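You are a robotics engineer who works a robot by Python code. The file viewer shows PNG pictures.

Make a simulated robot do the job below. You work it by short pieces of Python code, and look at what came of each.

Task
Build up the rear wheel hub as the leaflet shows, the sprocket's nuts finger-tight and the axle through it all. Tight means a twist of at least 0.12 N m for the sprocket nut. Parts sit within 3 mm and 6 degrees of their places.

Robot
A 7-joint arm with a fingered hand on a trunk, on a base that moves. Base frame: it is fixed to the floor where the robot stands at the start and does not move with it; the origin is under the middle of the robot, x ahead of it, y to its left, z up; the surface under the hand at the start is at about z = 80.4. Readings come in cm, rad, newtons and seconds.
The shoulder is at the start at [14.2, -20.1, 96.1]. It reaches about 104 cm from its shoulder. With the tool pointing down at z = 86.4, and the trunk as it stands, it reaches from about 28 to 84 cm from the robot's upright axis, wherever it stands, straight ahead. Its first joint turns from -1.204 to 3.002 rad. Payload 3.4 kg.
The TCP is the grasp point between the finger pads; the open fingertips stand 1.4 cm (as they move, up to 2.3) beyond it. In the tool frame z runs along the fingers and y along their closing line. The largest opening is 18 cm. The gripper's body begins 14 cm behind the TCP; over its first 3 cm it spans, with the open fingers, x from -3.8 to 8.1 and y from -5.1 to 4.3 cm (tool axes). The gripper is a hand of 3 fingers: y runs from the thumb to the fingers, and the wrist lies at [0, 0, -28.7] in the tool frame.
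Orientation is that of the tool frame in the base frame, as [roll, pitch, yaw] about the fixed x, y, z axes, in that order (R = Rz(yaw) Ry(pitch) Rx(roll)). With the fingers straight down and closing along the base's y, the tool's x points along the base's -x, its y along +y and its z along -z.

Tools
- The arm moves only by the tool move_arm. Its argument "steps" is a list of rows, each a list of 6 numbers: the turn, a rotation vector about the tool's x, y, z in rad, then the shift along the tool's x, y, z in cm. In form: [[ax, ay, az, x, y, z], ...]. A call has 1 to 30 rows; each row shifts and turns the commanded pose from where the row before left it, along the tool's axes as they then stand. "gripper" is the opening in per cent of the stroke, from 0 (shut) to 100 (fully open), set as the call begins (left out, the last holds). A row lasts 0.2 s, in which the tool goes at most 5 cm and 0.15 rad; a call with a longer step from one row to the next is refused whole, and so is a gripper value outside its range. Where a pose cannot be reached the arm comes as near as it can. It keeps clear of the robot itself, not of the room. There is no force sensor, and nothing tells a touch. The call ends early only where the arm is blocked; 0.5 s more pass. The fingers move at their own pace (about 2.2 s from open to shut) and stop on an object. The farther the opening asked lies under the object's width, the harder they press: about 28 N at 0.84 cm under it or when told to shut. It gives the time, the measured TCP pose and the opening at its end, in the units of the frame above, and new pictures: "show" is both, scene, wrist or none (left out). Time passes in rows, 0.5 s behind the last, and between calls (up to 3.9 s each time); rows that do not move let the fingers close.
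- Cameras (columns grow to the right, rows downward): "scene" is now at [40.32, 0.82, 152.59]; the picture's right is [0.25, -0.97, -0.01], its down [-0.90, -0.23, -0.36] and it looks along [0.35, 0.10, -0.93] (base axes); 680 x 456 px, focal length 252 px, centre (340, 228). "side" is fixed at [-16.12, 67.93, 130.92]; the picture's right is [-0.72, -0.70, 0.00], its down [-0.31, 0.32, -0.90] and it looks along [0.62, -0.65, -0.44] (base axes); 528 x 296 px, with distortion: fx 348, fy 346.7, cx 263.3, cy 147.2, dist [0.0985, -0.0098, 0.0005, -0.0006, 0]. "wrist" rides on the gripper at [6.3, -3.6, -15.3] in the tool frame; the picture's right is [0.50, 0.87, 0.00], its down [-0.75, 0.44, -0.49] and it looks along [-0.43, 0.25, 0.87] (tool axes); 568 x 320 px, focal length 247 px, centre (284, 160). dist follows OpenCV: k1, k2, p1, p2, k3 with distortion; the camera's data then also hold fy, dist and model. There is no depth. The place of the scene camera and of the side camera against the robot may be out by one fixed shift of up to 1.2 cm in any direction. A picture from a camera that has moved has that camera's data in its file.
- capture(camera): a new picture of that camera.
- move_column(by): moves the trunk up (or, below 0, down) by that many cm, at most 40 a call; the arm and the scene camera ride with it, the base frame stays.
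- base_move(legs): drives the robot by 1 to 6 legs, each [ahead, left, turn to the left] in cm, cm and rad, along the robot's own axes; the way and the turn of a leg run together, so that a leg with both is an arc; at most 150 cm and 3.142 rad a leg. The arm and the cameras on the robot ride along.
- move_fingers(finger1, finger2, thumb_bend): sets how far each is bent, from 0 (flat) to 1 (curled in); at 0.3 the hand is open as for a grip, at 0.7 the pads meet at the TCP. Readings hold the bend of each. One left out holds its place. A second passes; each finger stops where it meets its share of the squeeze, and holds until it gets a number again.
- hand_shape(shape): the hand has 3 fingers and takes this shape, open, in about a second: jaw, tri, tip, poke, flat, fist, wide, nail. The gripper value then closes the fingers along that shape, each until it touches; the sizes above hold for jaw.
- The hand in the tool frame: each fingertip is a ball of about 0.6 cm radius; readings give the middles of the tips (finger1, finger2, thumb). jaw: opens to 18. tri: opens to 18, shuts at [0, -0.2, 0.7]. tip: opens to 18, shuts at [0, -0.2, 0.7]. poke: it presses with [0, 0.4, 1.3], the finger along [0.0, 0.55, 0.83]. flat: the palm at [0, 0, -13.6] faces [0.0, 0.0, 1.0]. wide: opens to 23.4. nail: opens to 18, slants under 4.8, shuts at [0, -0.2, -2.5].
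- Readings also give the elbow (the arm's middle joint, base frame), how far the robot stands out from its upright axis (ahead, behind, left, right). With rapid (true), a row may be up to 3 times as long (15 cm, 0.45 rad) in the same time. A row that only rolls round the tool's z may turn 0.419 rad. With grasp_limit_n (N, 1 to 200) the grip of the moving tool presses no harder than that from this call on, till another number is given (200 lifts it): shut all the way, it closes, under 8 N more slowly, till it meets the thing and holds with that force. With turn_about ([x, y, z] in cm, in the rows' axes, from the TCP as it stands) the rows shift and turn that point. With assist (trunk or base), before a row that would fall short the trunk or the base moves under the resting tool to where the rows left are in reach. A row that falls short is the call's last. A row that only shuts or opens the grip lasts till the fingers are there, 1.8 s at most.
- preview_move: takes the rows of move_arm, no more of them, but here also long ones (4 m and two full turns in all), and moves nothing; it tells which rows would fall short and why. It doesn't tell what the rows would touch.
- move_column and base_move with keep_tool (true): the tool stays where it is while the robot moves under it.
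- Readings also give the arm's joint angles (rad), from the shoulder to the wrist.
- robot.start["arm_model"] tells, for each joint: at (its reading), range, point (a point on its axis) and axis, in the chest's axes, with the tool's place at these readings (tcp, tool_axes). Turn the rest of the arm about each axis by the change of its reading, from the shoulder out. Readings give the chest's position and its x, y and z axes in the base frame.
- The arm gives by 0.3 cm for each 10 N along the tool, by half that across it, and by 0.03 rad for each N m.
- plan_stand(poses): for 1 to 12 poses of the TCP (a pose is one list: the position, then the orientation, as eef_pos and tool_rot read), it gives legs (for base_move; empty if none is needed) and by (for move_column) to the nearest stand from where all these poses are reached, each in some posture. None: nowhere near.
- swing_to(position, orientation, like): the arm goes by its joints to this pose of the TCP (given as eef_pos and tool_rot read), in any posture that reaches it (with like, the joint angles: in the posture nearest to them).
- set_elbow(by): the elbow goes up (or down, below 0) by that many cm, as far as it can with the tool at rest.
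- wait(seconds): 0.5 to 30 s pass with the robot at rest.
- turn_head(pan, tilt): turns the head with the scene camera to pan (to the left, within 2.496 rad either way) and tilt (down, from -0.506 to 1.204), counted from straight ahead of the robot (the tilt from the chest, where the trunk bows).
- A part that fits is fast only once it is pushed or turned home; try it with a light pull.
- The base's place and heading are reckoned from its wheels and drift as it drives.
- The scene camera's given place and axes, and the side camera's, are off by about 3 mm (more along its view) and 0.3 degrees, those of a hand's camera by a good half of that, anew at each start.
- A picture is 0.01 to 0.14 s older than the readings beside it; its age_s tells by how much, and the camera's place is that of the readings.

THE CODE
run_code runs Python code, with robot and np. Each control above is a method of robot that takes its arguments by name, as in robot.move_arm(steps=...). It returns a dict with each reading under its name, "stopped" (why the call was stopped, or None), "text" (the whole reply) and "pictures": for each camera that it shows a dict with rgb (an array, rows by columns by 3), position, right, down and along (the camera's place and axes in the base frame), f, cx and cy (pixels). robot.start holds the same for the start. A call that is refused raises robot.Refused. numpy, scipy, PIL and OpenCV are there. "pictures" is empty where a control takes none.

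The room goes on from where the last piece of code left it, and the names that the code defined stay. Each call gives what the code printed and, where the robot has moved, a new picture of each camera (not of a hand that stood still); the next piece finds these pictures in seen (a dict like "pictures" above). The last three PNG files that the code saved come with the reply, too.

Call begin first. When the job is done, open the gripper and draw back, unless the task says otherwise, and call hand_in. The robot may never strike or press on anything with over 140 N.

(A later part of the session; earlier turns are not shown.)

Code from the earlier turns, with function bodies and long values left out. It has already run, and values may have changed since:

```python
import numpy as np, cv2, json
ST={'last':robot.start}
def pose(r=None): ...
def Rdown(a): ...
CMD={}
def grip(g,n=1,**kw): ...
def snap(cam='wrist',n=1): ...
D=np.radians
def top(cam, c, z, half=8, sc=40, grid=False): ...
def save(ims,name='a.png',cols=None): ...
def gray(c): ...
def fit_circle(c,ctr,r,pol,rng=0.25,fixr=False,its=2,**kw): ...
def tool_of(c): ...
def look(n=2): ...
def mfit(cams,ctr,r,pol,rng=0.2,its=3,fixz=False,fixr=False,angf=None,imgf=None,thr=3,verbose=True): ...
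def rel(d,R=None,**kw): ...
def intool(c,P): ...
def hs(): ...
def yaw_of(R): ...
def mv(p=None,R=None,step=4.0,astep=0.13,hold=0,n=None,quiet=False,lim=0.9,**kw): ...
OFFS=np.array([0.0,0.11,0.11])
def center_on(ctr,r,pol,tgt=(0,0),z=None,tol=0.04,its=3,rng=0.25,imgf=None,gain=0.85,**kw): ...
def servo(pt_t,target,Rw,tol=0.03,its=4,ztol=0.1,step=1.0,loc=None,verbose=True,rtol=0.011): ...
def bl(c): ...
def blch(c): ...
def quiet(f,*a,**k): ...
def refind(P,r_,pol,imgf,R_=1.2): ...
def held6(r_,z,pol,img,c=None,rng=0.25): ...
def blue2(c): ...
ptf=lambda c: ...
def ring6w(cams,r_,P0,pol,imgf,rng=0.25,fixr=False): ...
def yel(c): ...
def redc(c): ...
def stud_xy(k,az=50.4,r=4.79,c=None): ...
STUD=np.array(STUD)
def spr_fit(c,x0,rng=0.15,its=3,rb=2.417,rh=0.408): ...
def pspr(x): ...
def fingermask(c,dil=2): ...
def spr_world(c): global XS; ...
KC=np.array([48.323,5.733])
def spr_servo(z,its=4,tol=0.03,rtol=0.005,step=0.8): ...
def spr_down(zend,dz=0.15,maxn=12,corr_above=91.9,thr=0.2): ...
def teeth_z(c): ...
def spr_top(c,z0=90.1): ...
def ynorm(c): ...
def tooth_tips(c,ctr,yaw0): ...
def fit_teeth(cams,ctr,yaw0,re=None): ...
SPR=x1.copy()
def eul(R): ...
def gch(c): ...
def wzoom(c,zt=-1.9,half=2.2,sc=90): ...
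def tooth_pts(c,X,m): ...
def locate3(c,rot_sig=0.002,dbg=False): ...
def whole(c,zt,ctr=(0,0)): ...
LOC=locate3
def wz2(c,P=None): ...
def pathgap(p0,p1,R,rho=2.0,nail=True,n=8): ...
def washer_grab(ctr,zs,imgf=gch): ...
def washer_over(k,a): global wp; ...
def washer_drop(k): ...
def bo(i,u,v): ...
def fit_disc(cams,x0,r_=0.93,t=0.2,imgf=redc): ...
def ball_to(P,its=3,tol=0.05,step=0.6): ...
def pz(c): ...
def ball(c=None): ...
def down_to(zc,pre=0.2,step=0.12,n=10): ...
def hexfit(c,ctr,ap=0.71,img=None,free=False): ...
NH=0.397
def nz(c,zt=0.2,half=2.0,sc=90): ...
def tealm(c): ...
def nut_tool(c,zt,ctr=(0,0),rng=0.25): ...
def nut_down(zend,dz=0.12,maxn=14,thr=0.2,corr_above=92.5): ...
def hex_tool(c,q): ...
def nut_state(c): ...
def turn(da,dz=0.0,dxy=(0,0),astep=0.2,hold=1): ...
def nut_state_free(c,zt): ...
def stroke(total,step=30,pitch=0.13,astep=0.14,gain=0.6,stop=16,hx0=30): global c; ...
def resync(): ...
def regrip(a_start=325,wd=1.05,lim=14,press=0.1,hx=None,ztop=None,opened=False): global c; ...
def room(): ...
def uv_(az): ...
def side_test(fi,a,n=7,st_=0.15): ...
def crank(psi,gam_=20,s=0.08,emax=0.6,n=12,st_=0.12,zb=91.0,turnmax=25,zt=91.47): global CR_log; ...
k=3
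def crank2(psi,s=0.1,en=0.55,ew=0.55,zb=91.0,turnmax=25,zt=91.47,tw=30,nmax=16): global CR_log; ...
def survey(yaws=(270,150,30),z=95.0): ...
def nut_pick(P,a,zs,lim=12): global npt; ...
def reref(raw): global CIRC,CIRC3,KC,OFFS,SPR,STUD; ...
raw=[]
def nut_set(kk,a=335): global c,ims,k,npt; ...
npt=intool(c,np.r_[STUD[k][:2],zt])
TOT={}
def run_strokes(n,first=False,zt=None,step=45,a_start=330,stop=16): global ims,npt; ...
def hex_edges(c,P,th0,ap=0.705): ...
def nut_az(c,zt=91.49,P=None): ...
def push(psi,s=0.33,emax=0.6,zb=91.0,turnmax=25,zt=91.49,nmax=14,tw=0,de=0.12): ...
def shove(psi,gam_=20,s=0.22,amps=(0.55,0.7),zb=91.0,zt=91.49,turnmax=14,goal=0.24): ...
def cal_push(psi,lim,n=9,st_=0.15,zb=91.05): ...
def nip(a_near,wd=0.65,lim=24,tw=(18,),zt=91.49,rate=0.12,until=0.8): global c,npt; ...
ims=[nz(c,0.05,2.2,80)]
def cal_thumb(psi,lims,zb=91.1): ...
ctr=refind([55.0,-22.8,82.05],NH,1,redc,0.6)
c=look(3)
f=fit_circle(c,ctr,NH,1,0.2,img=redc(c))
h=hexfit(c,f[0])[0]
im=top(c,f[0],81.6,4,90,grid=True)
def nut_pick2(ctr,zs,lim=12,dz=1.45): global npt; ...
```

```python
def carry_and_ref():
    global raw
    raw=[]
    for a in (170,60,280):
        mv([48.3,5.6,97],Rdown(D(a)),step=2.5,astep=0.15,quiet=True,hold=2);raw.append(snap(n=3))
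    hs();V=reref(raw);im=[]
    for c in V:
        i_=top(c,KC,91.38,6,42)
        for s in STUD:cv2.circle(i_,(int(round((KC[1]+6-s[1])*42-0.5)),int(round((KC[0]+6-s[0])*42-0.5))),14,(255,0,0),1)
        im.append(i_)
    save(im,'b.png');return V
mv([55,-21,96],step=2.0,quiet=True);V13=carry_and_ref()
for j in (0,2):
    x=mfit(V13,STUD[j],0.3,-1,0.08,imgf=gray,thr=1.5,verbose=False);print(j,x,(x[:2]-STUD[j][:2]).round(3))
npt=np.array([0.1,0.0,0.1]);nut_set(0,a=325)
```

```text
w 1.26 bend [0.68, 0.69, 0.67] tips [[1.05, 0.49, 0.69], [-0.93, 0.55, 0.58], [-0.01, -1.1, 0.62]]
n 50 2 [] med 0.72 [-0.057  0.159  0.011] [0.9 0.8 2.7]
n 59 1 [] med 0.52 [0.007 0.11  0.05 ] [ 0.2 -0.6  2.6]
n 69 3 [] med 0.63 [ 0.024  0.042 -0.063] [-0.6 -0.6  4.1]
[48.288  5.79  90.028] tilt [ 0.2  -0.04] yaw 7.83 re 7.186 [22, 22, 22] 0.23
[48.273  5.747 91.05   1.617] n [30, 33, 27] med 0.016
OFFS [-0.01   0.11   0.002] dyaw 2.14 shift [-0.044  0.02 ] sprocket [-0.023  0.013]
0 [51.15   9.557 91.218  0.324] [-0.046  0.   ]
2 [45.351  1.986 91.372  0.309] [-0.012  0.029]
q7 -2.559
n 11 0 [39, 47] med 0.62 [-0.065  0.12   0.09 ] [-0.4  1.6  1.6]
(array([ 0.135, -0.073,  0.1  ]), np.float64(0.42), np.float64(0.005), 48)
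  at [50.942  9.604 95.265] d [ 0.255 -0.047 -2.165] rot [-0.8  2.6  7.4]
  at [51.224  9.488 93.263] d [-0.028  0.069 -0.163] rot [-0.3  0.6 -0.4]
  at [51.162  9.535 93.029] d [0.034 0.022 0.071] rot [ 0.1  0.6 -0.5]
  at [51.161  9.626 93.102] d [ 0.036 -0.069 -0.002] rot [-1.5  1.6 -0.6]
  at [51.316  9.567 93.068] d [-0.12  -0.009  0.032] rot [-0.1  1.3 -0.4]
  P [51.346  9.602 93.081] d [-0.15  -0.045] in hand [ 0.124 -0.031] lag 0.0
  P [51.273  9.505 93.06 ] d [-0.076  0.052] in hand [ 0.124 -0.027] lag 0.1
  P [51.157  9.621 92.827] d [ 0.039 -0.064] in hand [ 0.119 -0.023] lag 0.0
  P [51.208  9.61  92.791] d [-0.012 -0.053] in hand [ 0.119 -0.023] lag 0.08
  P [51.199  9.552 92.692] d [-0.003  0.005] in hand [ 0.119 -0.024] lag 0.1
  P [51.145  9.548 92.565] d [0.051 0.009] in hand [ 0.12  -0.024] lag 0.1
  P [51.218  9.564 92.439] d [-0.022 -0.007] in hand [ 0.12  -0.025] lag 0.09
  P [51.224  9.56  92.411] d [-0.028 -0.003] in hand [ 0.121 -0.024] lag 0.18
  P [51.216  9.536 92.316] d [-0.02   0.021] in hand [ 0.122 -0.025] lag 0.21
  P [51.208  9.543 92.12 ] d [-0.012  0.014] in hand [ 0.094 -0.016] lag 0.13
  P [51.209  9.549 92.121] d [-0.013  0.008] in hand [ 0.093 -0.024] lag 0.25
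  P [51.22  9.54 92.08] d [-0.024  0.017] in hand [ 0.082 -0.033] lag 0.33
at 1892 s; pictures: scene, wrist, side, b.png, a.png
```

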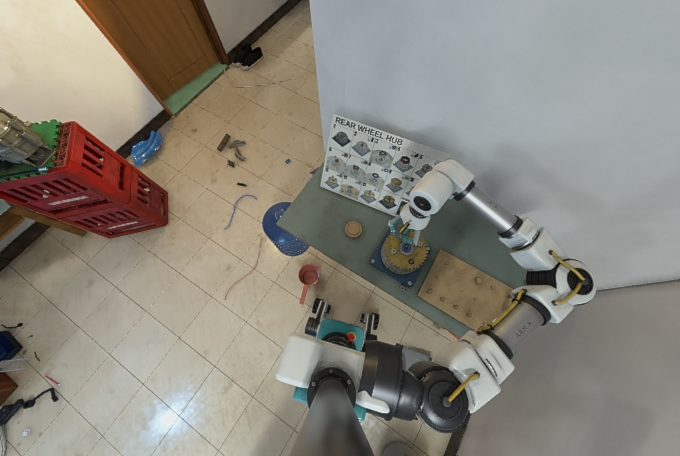

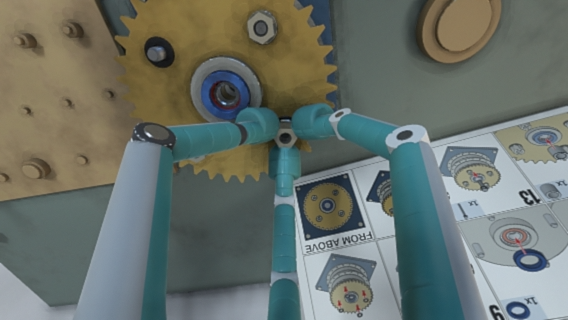

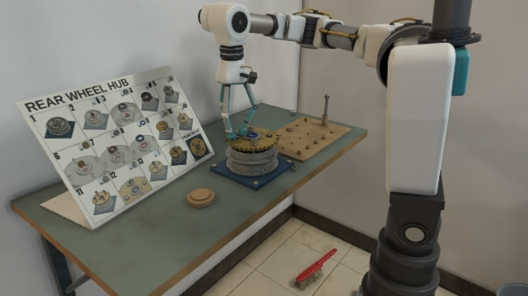

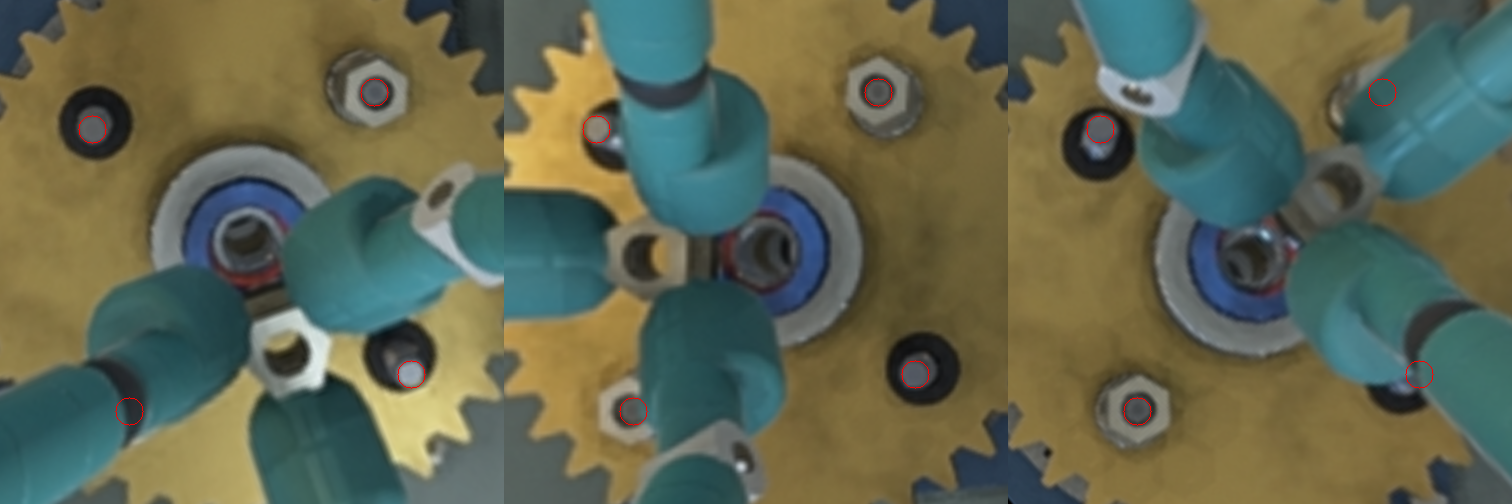

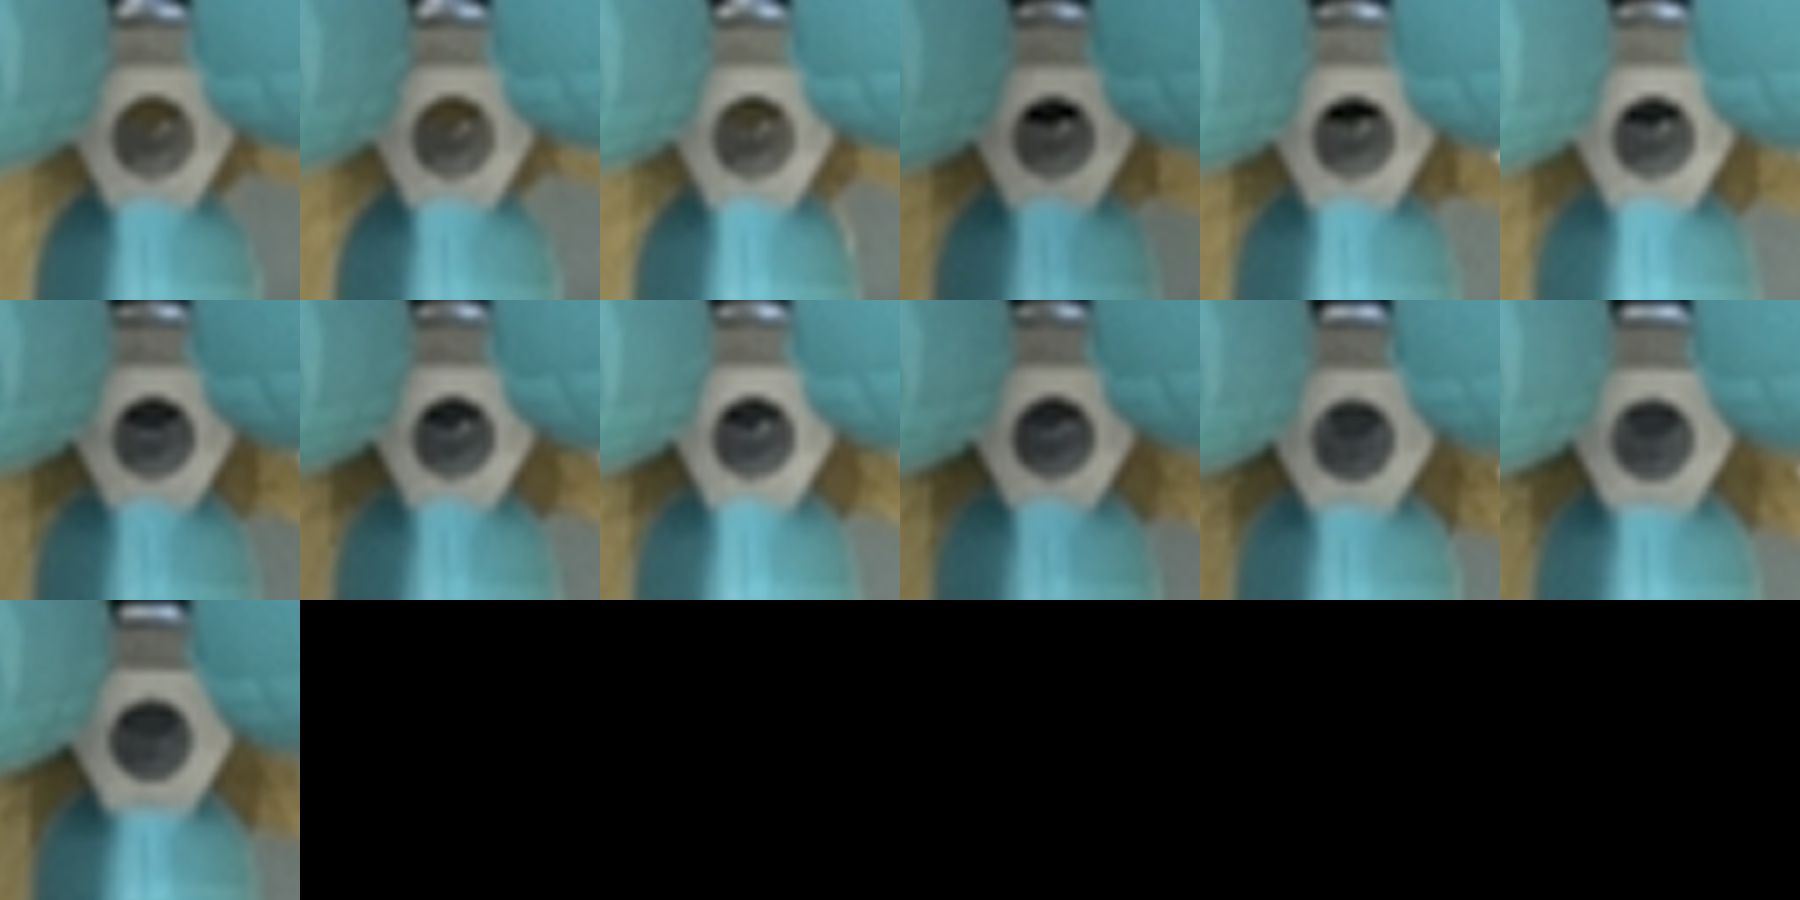

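```python
c=LOC(snap(n=2));p,R,q,zt,hx=nut_state(c);print(q,zt,hx,p)
npt=intool(c,np.r_[STUD[k][:2],zt]);print(npt)
def run_strokes(n,first=False,zt=None,step=45,a_start=325,stop=16,until=1e9):
    global ims,npt
    for j in range(n):
        if not(first and j==0):
            npt=np.array([-0.02,0.05,0.1]);zt=regrip(a_start=a_start,ztop=zt,wd=1.0,lim=14,press=0.04)
        tot=min(315,15*int(room()/15),max(15,until-TOT.get(k,0)));a0=np.degrees(yaw_of(CMD['R']))%360
        L=stroke(tot,step=step,pitch=0.15,astep=0.2,stop=stop);da=(a0-L[-1][0])%360-(L[-1][2]-30)
        TOT[k]=TOT.get(k,0)+da;zt=92.08-0.15*TOT[k]/360;print('== total',round(TOT[k]),'expected top',round(zt,2))
        if L[-1][2]-30>stop or TOT[k]>until-20:break
    return zt
ims=[];zt=run_strokes(5,first=True,step=60,until=1290)
save(ims,'a.png',cols=8)
```

```text
[ 0.083 -0.032  0.1  ] 92.13594628015949 31.0 [51.302  9.529 92.193]
[ 0.103 -0.037  0.057]
a  265.1 give -0.29 rd -0.43 nut  266.1 hex 31 top 91.99 ray 92.03 lag 0.33 d [-0.03 -0.01] w 1.32 rho [1.08 1.18 1.01]
a  205.2 give -0.10 rd -0.24 nut  206.2 hex 31 top 92.07 ray 91.99 lag 0.43 d [-0.01 -0.02] w 1.32 rho [0.97 1.21 1.04]
a  145.2 give -0.15 rd -0.35 nut  148.2 hex 33 top 92.05 ray 91.95 lag 0.44 d [-0.02 -0.01] w 1.32 rho [1.05 1.22 1.02]
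a   85.2 give -0.19 rd -0.34 nut   88.2 hex 33 top 92.04 ray 91.93 lag 0.46 d [-0.01  0.04] w 1.33 rho [1.09 1.1  0.99]
a   39.9 give -0.41 rd -0.54 nut   40.9 hex 31 top 92.03 ray 91.96 lag 0.47 d [0.01 0.02] w 1.34 rho [1.09 1.1  0.99]
== total 284 expected top 91.96
free: top 91.951 nut az 11.0 -> a 281.0
   at [51.158  9.596 91.91 ] top 91.93 hex 30.5 q7 -1.789
a  220.2 give -0.78 rd -0.84 nut  225.2 hex 35 top 91.92 ray 91.91 lag 0.19 d [0.03 0.03] w 0.92 rho [1.29 1.12 1.27]
a  160.8 give -0.24 rd -0.42 nut  162.8 hex 32 top 91.97 ray 91.83 lag 0.26 d [0.04 0.  ] w 1.09 rho [1.15 1.24 1.23]
a  100.9 give -0.10 rd -0.24 nut  105.9 hex 35 top 91.87 ray 91.83 lag 0.19 d [ 0.12 -0.05] w 1.23 rho [1.05 1.14 1.15]
a   40.5 give -0.48 rd -0.63 nut   46.5 hex 36 top 91.93 ray 91.85 lag 0.28 d [-0.02 -0.08] w 1.23 rho [1.06 1.12 1.03]
== total 519 expected top 91.86
free: top 91.875 nut az 16.0 -> a 286.0
   at [51.209  9.588 91.852] top 91.856 hex 31.4 q7 -1.88
a  225.3 give -0.74 rd -0.79 nut  230.3 hex 35 top 91.84 ray 91.85 lag 0.19 d [-0.    0.01] w 0.98 rho [1.17 1.18 1.15]
a  165.6 give -0.43 rd -0.55 nut  171.6 hex 36 top 91.97 ray 91.76 lag 0.34 d [0.07 0.02] w 0.99 rho [1.13 1.37 1.2 ]
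a  105.2 give -0.77 rd -1.00 nut  108.2 hex 33 top 91.83 ray 91.74 lag 0.22 d [ 0.13 -0.04] w 1.08 rho [1.07 1.37 1.15]
a   45.5 give -0.45 rd -0.59 nut   53.5 hex 38 top 91.98 ray 91.78 lag 0.40 d [-0.03 -0.04] w 0.89 rho [1.09 1.21 1.13]
a   30.6 give -0.42 rd -0.43 nut   34.6 hex 34 top 91.93 ray 91.75 lag 0.36 d [ 0.02 -0.06] w 1.12 rho [1.2  1.18 1.11]
== total 770 expected top 91.76
free: top 91.787 nut az 5.0 -> a 335.0
   at [51.187  9.557 91.843] top 91.865 hex 29.7 q7 -2.733
a  274.6 give -0.38 rd -0.63 nut  274.6 hex 30 top 91.65 ray 91.73 lag 0.01 d [0.03 0.  ] w 1.33 rho [1.08 1.12 1.15]
a  214.4 give -0.55 rd -0.74 nut  215.4 hex 31 top 91.69 ray 91.72 lag 0.08 d [ 0.03 -0.  ] w 1.34 rho [1.03 1.05 1.14]
a  154.7 give -0.32 rd -0.50 nut  156.7 hex 32 top 91.71 ray 91.60 lag 0.13 d [-0.   -0.02] w 1.38 rho [1.03 1.02 1.08]
a   94.5 give -0.47 rd -0.60 nut   94.5 hex 30 top 91.66 ray 91.63 lag 0.10 d [0.09 0.02] w 1.45 rho [1.08 1.13 1.06]
a   34.5 give -0.48 rd -0.59 nut   39.5 hex 35 top 91.72 ray 91.66 lag 0.19 d [ 0. -0.] w 1.41 rho [1.12 0.98 1.1 ]
== total 1066 expected top 91.64
free: top 91.657 nut az 7.0 -> a 337.0
   at [51.227  9.584 91.614] top 91.743 hex 30.7 q7 -2.768
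a  276.5 give -0.48 rd -0.69 nut  275.5 hex 29 top 91.49 ray 91.64 lag 0.11 d [-0.1  0. ] w 1.33 rho [0.9  0.77 1.16]
a  216.6 give -0.42 rd -0.56 nut  219.6 hex 33 top 91.54 ray 91.58 lag 0.19 d [-0.06  0.1 ] w 1.3 rho [0.86 0.82 1.14]
a  156.7 give -0.28 rd -0.55 nut  167.7 hex 41 top 91.59 ray 91.48 lag 0.27 d [0.03 0.04] w 1.28 rho [0.92 0.89 1.14]
a  112.6 give -0.15 rd -0.35 nut  135.6 hex 53 top 91.50 ray 91.52 lag 0.20 d [ 0.12 -0.09] w 1.29 rho [0.95 0.83 1.13]
== total 1267 expected top 91.55
at 1974 s; pictures: scene, wrist, side, a.png
```

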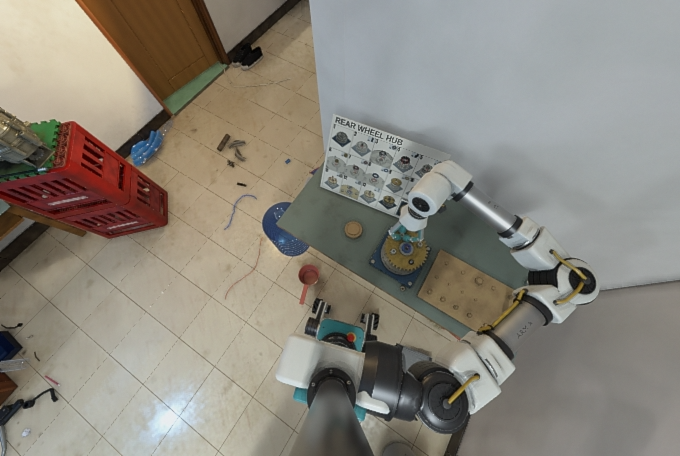

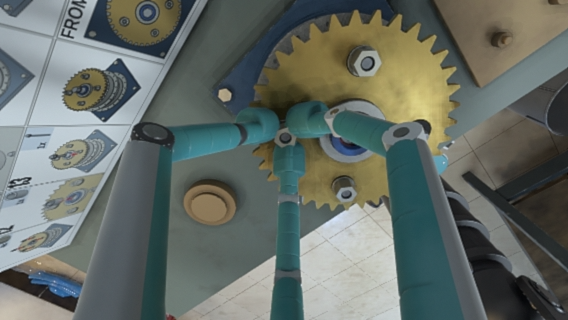

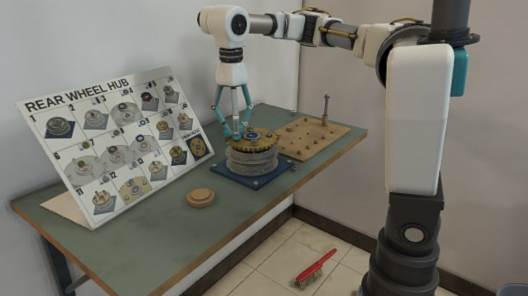

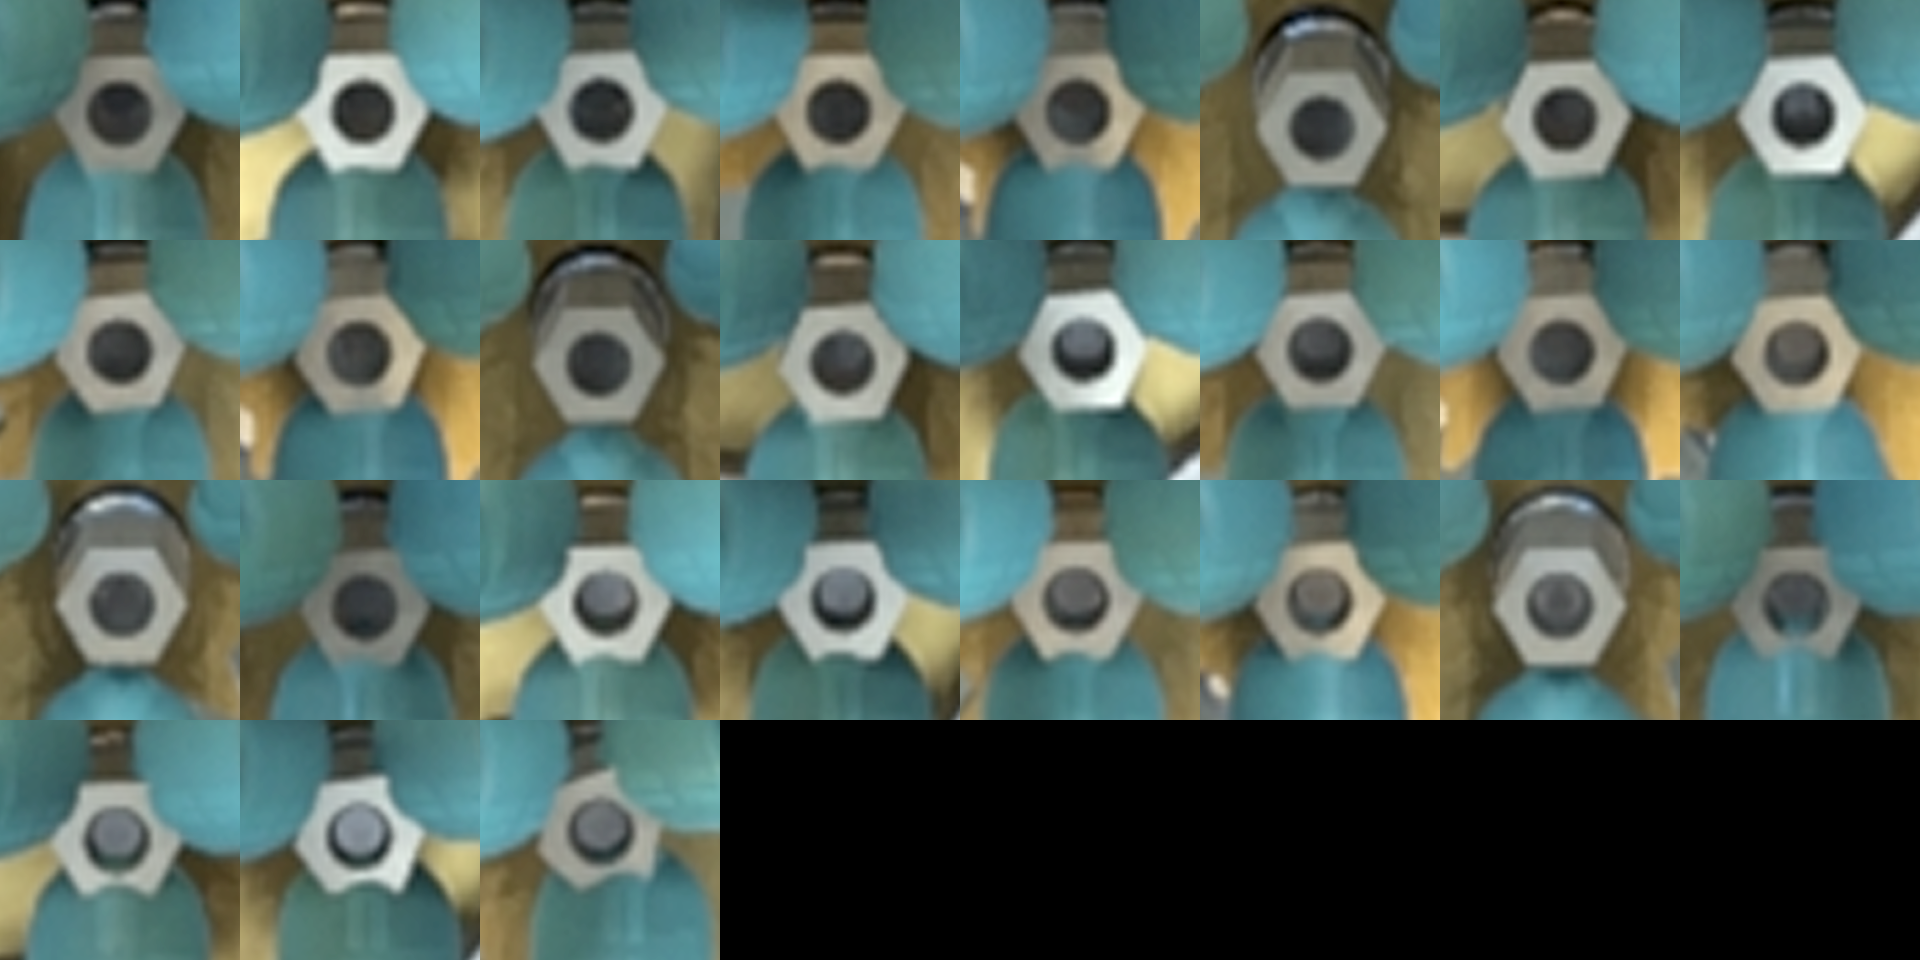

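```python
rel([0,0,0.15],hold=0);ims=[];npt=np.array([-0.02,0.05,0.22]);zt=regrip(a_start=300,ztop=91.55,wd=1.0,lim=14,press=0.0)
a0=np.degrees(yaw_of(CMD['R']))%360;L=stroke(min(240,15*int(room()/15)),step=12,pitch=0.1,astep=0.2,stop=17);TOT[k]+=(a0-L[-1][0])%360-(L[-1][2]-30);print(TOT)
save(ims,'a.png',cols=8)
```

```text
free: top 91.487 nut az 36.0 -> a 306.0
   at [51.191  9.568 91.545] top 91.709 hex 30.7 q7 -2.225
a  293.4 give -0.61 rd -0.44 nut  298.4 hex 35 top 91.47 ray 91.73 lag 0.10 d [0.03 0.08] w 1.46 rho [1.09 0.97 1.  ]
a  282.0 give -0.04 rd -0.30 nut  283.0 hex 31 top 91.45 ray 91.58 lag 0.09 d [ 0.03 -0.02] w 1.46 rho [1.1  1.04 1.1 ]
a  269.8 give -0.17 rd -0.45 nut  271.8 hex 32 top 91.49 ray 91.55 lag 0.13 d [-0.01 -0.01] w 1.46 rho [1.07 1.12 1.05]
a  257.8 give -0.20 rd -0.42 nut  260.8 hex 33 top 91.51 ray 91.54 lag 0.15 d [-0.02 -0.01] w 1.46 rho [1.14 1.13 1.05]
a  245.6 give -0.44 rd -0.57 nut  243.6 hex 28 top 91.51 ray 91.53 lag 0.15 d [-0.01 -0.04] w 1.46 rho [1.07 1.11 1.08]
a  233.9 give -0.12 rd -0.09 nut  236.9 hex 33 top 91.49 ray 91.52 lag 0.14 d [-0.03  0.  ] w 1.53 rho [1.14 1.14 1.04]
a  221.6 give -0.40 rd -0.58 nut  225.6 hex 34 top 91.47 ray 91.55 lag 0.13 d [0.02 0.03] w 1.44 rho [1.11 1.15 1.06]
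a  209.6 give -0.43 rd -0.84 nut  214.6 hex 35 top 91.53 ray 91.52 lag 0.19 d [-0.01 -0.02] w 1.44 rho [1.11 1.14 1.06]
a  197.8 give -0.19 rd -0.58 nut  203.8 hex 36 top 91.52 ray 91.45 lag 0.18 d [-0.01  0.01] w 1.44 rho [1.11 1.11 1.05]
a  186.0 give -0.05 rd -0.33 nut  193.0 hex 37 top 91.47 ray 91.51 lag 0.14 d [0.   0.05] w 1.48 rho [1.12 1.09 1.06]
a  173.8 give -0.23 rd -0.65 nut  178.8 hex 35 top 91.49 ray 91.49 lag 0.16 d [0.   0.05] w 1.49 rho [1.14 1.1  1.03]
a  162.1 give  0.05 rd -0.22 nut  167.1 hex 35 top 91.55 ray 91.47 lag 0.22 d [-0.01  0.01] w 1.48 rho [1.12 1.11 1.04]
a  150.1 give  0.09 rd -0.14 nut  163.1 hex 43 top 91.54 ray 91.42 lag 0.21 d [ 0.01 -0.02] w 1.47 rho [1.03 1.15 1.03]
a  138.2 give  0.18 rd -0.28 nut  152.2 hex 44 top 91.51 ray 91.45 lag 0.19 d [ 0.05 -0.03] w 1.47 rho [1.02 1.16 1.02]
a  126.2 give  0.15 rd -0.26 nut  142.2 hex 46 top 91.55 ray 91.41 lag 0.23 d [ 0.01 -0.03] w 1.47 rho [1.03 1.16 1.  ]
a  114.6 give  0.56 rd -0.00 nut  129.6 hex 45 top 91.52 ray 91.40 lag 0.20 d [ 0.03 -0.02] w 1.47 rho [1.05 1.18 1.06]
a  101.4 give -0.60 rd -0.78 nut  102.4 hex 31 top 91.51 ray 90.33 lag 0.20 d [-0.36  0.4 ] w 1.15 rho [0.96 0.97 0.82]
a   89.6 give -0.36 rd -0.53 nut  125.6 hex 66 top 91.63 ray 91.10 lag 0.32 d [-0.33  0.16] w 1.06 rho [0.87 1.13 1.03]
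{1: np.float64(1410.0486090100796), 0: np.float64(1447.5189077553719)}
at 2001 s; pictures: scene, wrist, side, a.png
```

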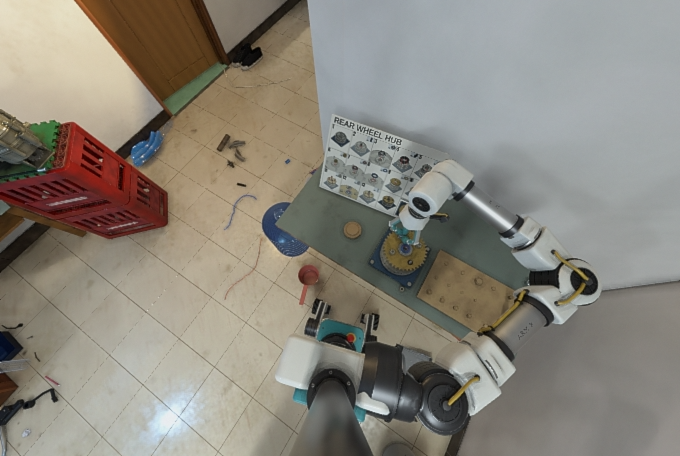

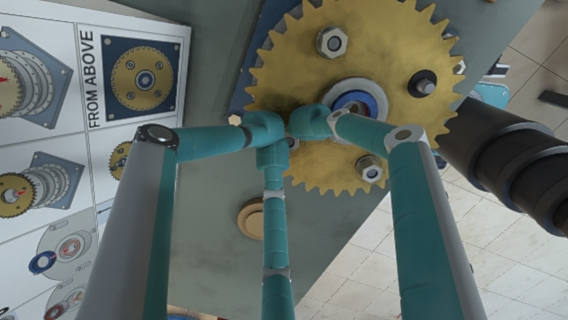

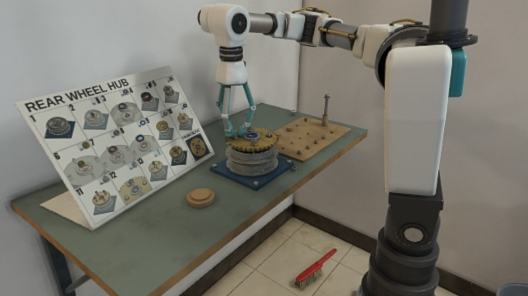

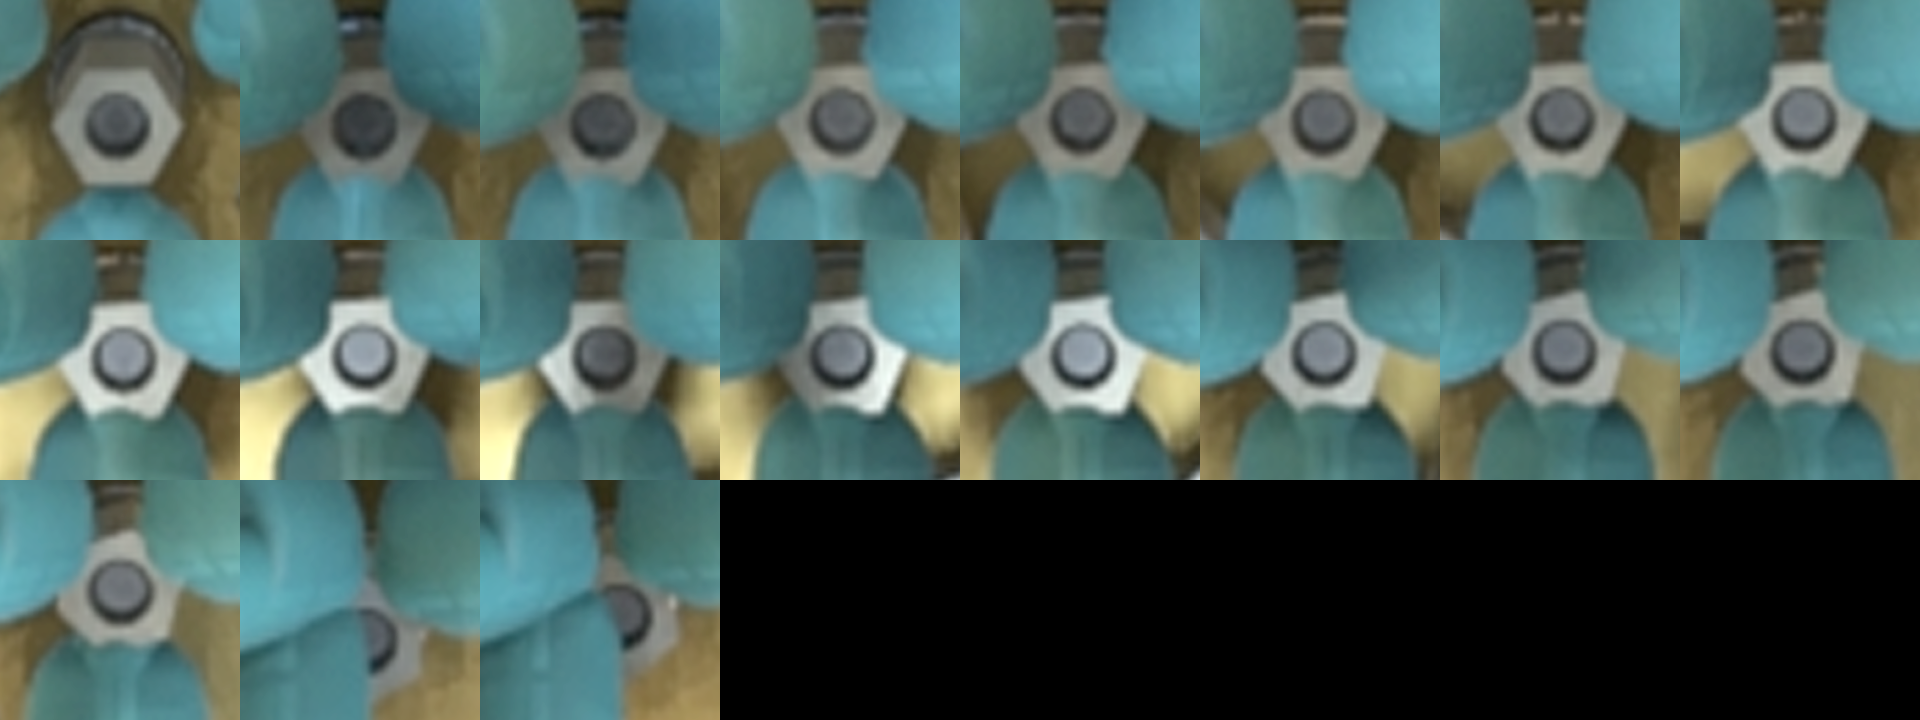

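```python
grip(2.4/18*100,2);rel([0,0,1.8],step=0.8);resync();grip(4/18*100,2,grasp_limit_n=60)
c=LOC(snap(n=3),dbg=True);h,P=nut_az(c);print(h,P,STUD[k])
def options(h,gam_=20):
    out=[];t0=np.array([0,-2.6,0.67]);A=np.r_[STUD[k][:2],91.0];er=(STUD[k][:2]-KC)/4.79
    for psi in h+60*np.arange(6):
        a=(psi+gam_)%360;Rw=Rdown(D(a));f=uv_(psi+180+gam_);B=A+uv_(psi)*1.08+uv_(psi-90)*0.22;cl=[]
        for s_ in (-0.45,0.7):
            for t in ([2.25,1.3,0.67],[-2.25,1.3,0.67]):
                q=B+f*s_+Rw@(np.array(t)-t0);cl.append(min(np.linalg.norm(q[:2]-KC)-2.42,np.linalg.norm(STUD[:,:2]-q[:2],axis=1).min()-0.9))
        print(f'psi {psi:.1f} a {a:.0f} fingers clear {min(cl):.2f} thumb-boss {np.linalg.norm((B-f*0.45)[:2]-KC)-2.42:.2f} force radial {f[:2]@er:.2f} ccw {er[0]*f[1]-er[1]*f[0]:.2f}')
options(h)
```

```text
n 16 0 [25, 21] med 0.6 [-0.066  0.019  0.167] [ 0.3 -1.1  2.6]
39.76183230267423 [51.212  9.551 91.49 ] [51.196  9.557 91.291]
psi 39.8 a 60 fingers clear 1.44 thumb-boss 3.84 force radial -0.99 ccw -0.13
psi 99.8 a 120 fingers clear -1.31 thumb-boss 3.54 force radial -0.39 ccw -0.92
psi 159.8 a 180 fingers clear -1.78 thumb-boss 2.22 force radial 0.61 ccw -0.80
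psi 219.8 a 240 fingers clear 1.01 thumb-boss 0.95 force radial 0.99 ccw 0.13
psi 279.8 a 300 fingers clear 2.53 thumb-boss 1.45 force radial 0.39 ccw 0.92
psi 339.8 a 360 fingers clear 2.53 thumb-boss 2.96 force radial -0.61 ccw 0.80
at 2005 s; pictures: scene, wrist, side
```

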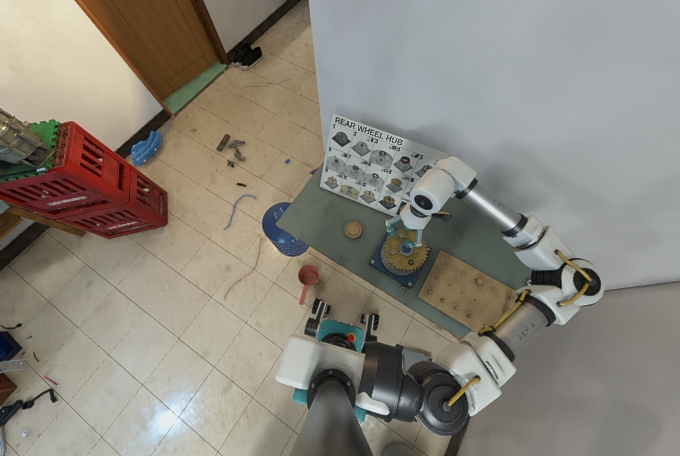

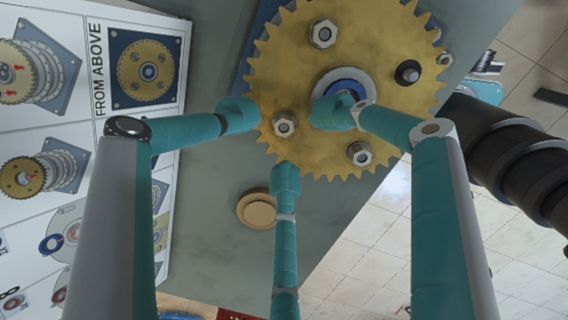

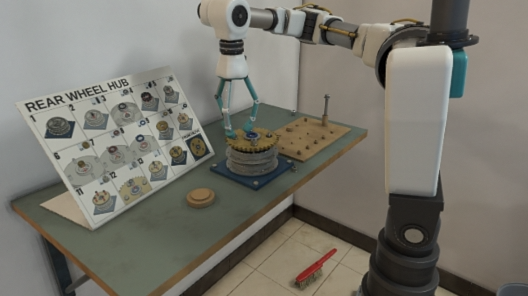

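```python
print(shove(39.8,gam_=20,s=0.2,amps=(0.3,0.42,0.52,0.6,0.68),turnmax=40,goal=0.21))
```

```text
nut 39.8 q7 2.107
give n 0.19 w 0.06 z -0.02 ball n 1.01 s 0.26 z -0.01 nut loaded 0.2 free 0.2 twist 0.062 thumb y -2.65
give n 0.30 w 0.10 z -0.03 ball n 1.06 s 0.33 z 0.06 nut loaded 0.2 free 0.9 twist 0.109 thumb y -2.74
give n 0.17 w 0.04 z 0.03 ball n 0.88 s 0.49 z -0.00 nut loaded 0.7 free 0.5 twist 0.061 thumb y -2.86
give n -0.05 w -0.13 z -0.00 ball n 0.53 s 0.75 z 0.01 nut loaded 1.4 free 1.4 twist -0.071 thumb y -2.83
(np.float64(41.16358662656556), np.float64(0.10875419964899889))
at 2028 s; pictures: scene, wrist, side, a.png
```

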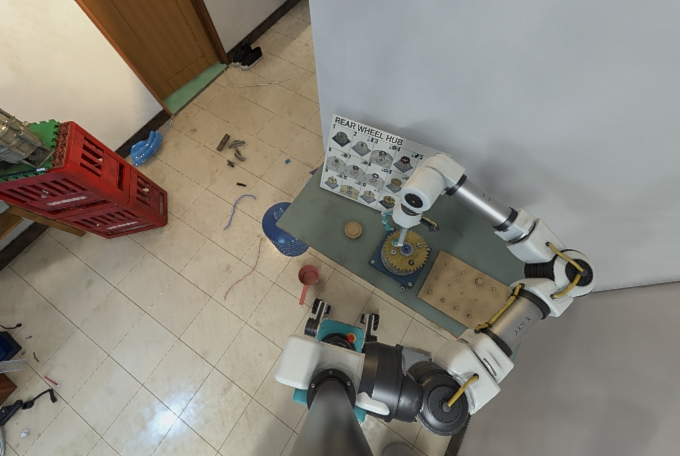

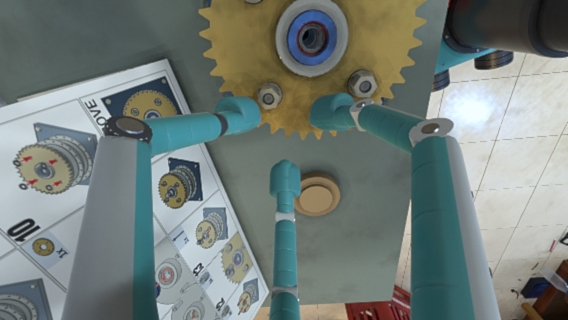

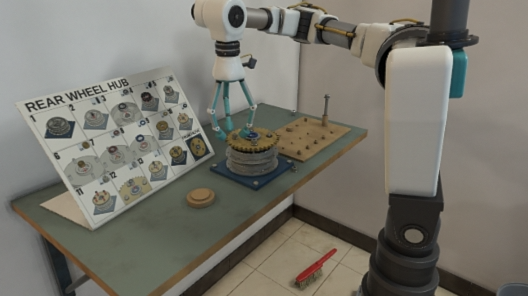

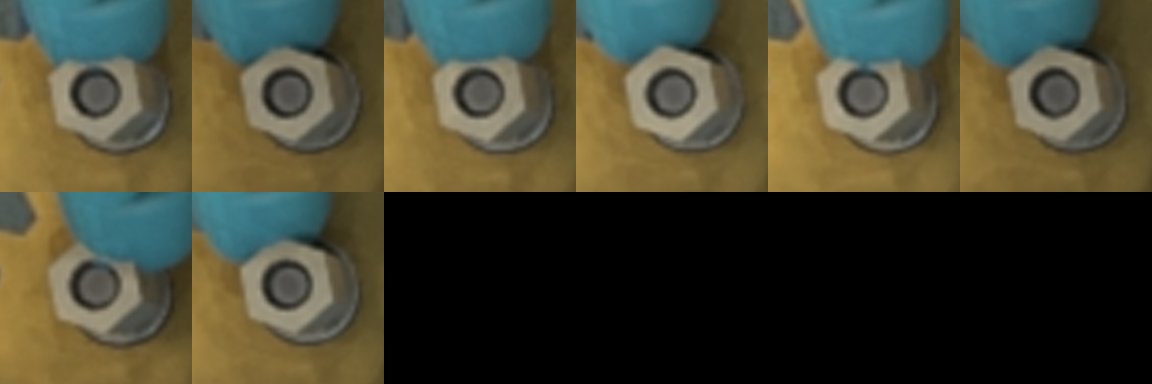

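```python
def nip(a_near,wd=0.8,lim=20,tw=(18,),zt=91.49,rate=0.4,until=0.8,dz=0.2):
    global npt,c
    npt=np.array([-0.01,0.04,0.0]);resync();im=[]
    if np.linalg.norm(CMD['p'][:2]-STUD[k][:2])>0.5 or CMD['p'][2]>92.5:
        if CMD['p'][2]<93.3:rel([0,0,93.5-CMD['p'][2]],step=1)
        mv(np.r_[STUD[k][:2]-OFFS[:2],93.2],Rdown(D(a_near)),astep=0.15,quiet=True,hold=1);grip(2.4/18*100,2)
    c=LOC(snap(n=2));h0,_=nut_az(c,zt);h=h0;print('nut',round(h0,1))
    for t_ in tw:
        a=a_near+((h-30-a_near+30)%60-30)
        c=servo(npt,np.r_[STUD[k][:2],zt+dz],Rdown(D(a)),tol=0.04,its=4,ztol=0.06,rtol=0.02,verbose=False);p,R=tool_of(c)
        grip(wd/18*100,3,grasp_limit_n=lim)
        turn(-t_,0,astep=rate,hold=0);c=LOC(snap());t=np.array(ST['last']['fingertips']);p2,R2=tool_of(c);im.append(nz(c,0.15,1.5,80));wd_=ST['last']['width'];rd=np.degrees(yaw_of(R2)-yaw_of(R))+t_
        grip(2.4/18*100,2);rel([0,0,0.15],hold=0);c=LOC(snap(n=2));hh,P=nut_az(c,zt);g=(hh-h+45)%60-45;h+=g;im.append(nz(c,0.3,1.5,80));rd2=np.degrees(yaw_of(R2)-yaw_of(tool_of(c)[1]))
        print(f'twist {t_} z {p[2]:.2f} rho {np.hypot(t[:,0],t[:,1]).round(2)} az {(np.degrees(np.arctan2(t[:,1],t[:,0]))%360-[30,150,270]).round(0)} w {wd_} shift {(p2-p).round(2)} wind-up {rd2:.2f} | gain {-g:.1f} total {h0-h:.1f} az {h%60:.1f}')
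    save(im,'a.png',cols=min(8,len(im)));return h%60
nip(190,tw=(18,24,24))
```

```text
nut 41.1
twist 18 z 91.71 rho [1.07 0.94 1.03] az [-19. -17.  -3.] w 1.48 shift [-0.08 -0.06 -0.09] wind-up 0.01 | gain 0.4 total 0.4 az 40.7
twist 24 z 91.74 rho [1.2  1.05 0.76] az [-16. -17.   6.] w 1.4 shift [-0.04  0.01 -0.04] wind-up 0.04 | gain 1.1 total 1.6 az 39.6
twist 24 z 91.74 rho [1.3  1.   0.89] az [-22. -25.  -1.] w 1.45 shift [-0.06 -0.    0.01] wind-up -0.11 | gain 1.5 total 3.1 az 38.0
at 2053 s; pictures: scene, wrist, side, a.png
```

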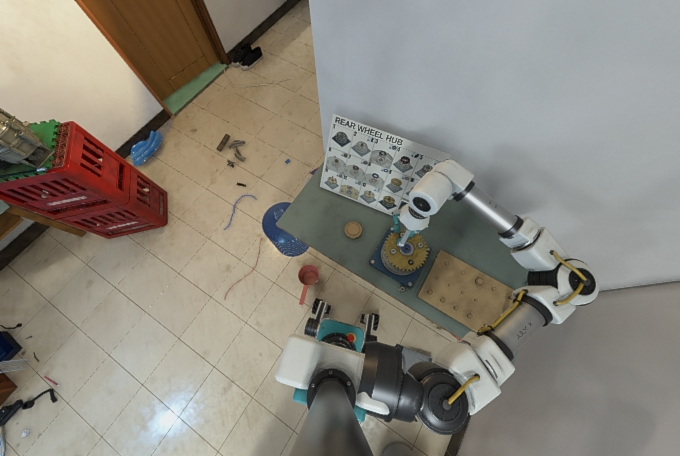

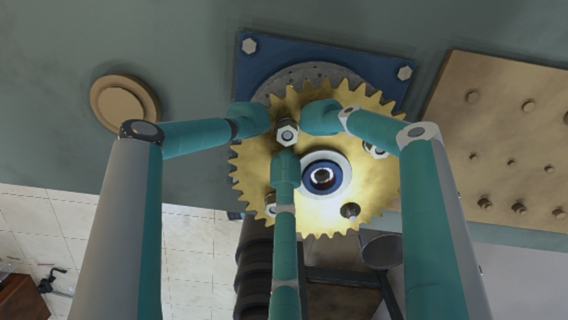

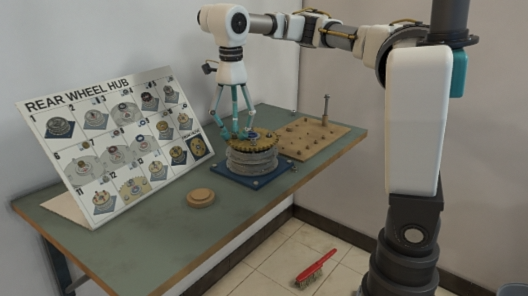

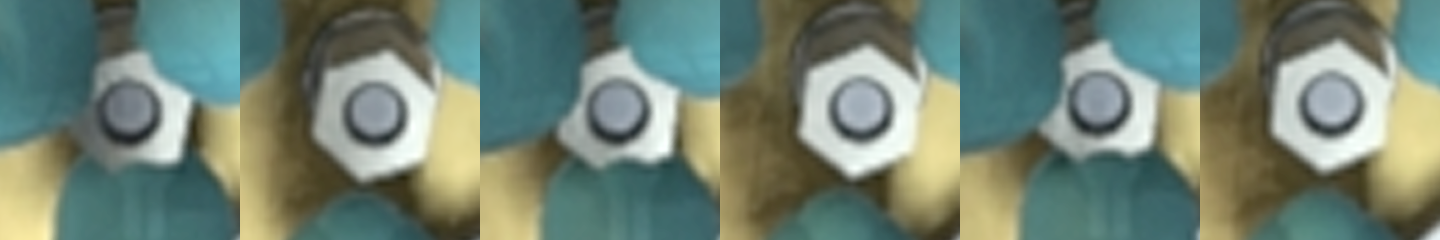

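```python
def full_survey():
    global raw
    resync()
    if CMD['p'][2]<94:rel([0,0,95-CMD['p'][2]],step=1.5)
    mv([48.3,5.6,95.5],quiet=True);grip(13/18*100,4);raw=[]
    a0=np.degrees(yaw_of(CMD['R']))%360;ys=(60,170,280) if a0<170 else (280,170,60)
    for a in ys:
        mv([48.3,5.6,95.0],Rdown(D(a)),step=2.5,astep=0.15,quiet=True,hold=2);raw.append(snap(n=3))
    V=reref(raw);global k;k0=k
    for k in range(4):
        try:
            x=mfit(V,np.r_[STUD[k][:2],91.5],0.41,1,0.15,imgf=redc,verbose=False);az=[nut_az(c)[0] for c in V]
            print(k,x,(x[:2]-STUD[k][:2]).round(2),'az',np.round(az,1),'rel. to sprocket',round((np.median(az)-np.degrees(SPR[5]))%60,1))
        except Exception as e:print(k,'-')
    k=k0;save([top(c,KC,91.45,6,42) for c in V],'b.png');return V
V14=full_survey()
```

```text
n 48 1 [] med 0.47 [-0.007  0.132  0.078] [-0.6 -0.3  2. ]
n 50 2 [] med 0.6 [-0.061  0.185 -0.005] [0.8 0.5 2.3]
n 65 0 [] med 0.51 [0.008 0.18  0.125] [-0.1 -0.9  2.6]
[48.358  5.85  90.055] tilt [-0.1  -0.02] yaw 6.18 re 7.186 [30, 29, 31] 0.21
[48.365  5.827 91.05   1.598] n [72, 72, 72] med 0.026
OFFS [-0.019  0.163  0.063] dyaw 0.49 shift [0.048 0.1  ] sprocket [0.047 0.073]
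0 [51.408  9.532 91.51   0.417] [ 0.01 -0.02] az [38.  38.5 38.4] rel. to sprocket 32.2
1 [44.682  8.863 91.541  0.414] [0.02 0.01] az [29.1 28.8 29.6] rel. to sprocket 22.9
2 [45.399  2.197 91.473  0.457] [0.05 0.07] az [ 1.  47.2 26.5] rel. to sprocket 20.4
3 [52.079  2.808 91.542  0.416] [-0.01 -0.  ] az [24.2 25.  24.6] rel. to sprocket 18.4
at 2068 s; pictures: scene, wrist, side, b.png
```

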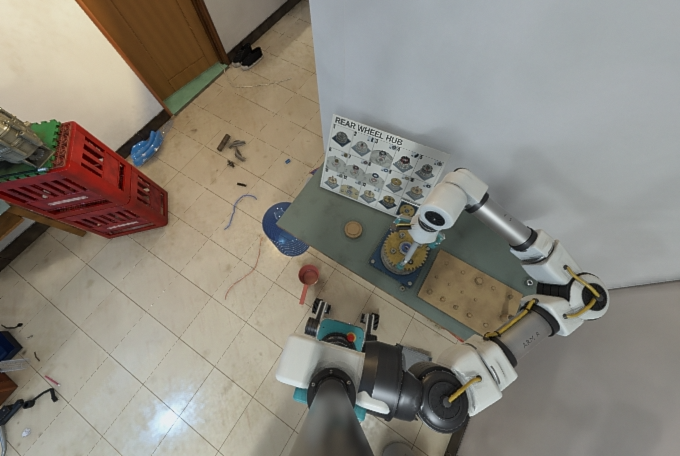

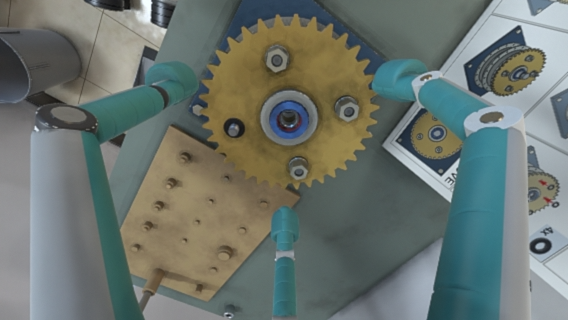

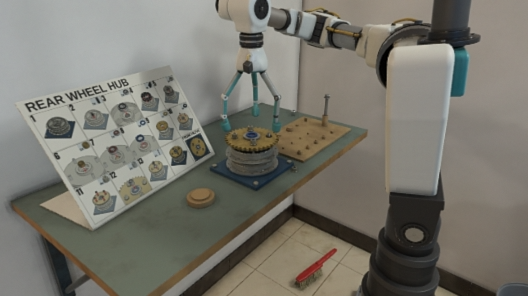

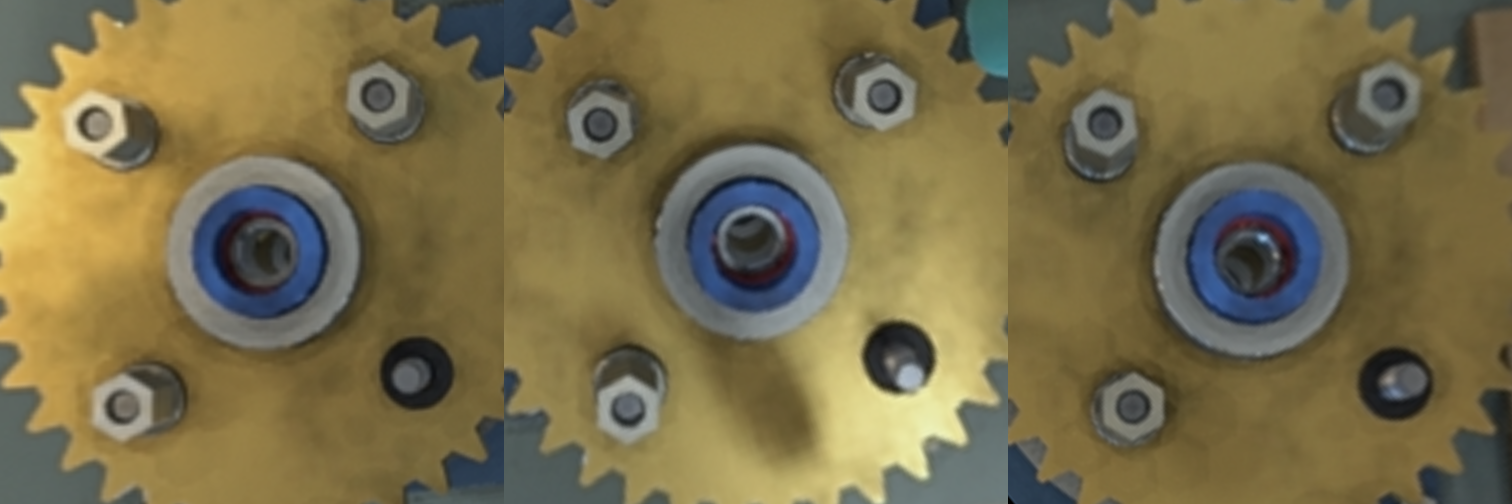

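```python
import inspect
print(pose())
```

```text
(array([47.96,  5.5 , 94.86]), array([[-0.163,  0.987, -0.004],
       [ 0.987,  0.163, -0.001],
       [ 0.   , -0.004, -1.   ]]))
at 2068 s; pictures: none, as the robot has not moved
```

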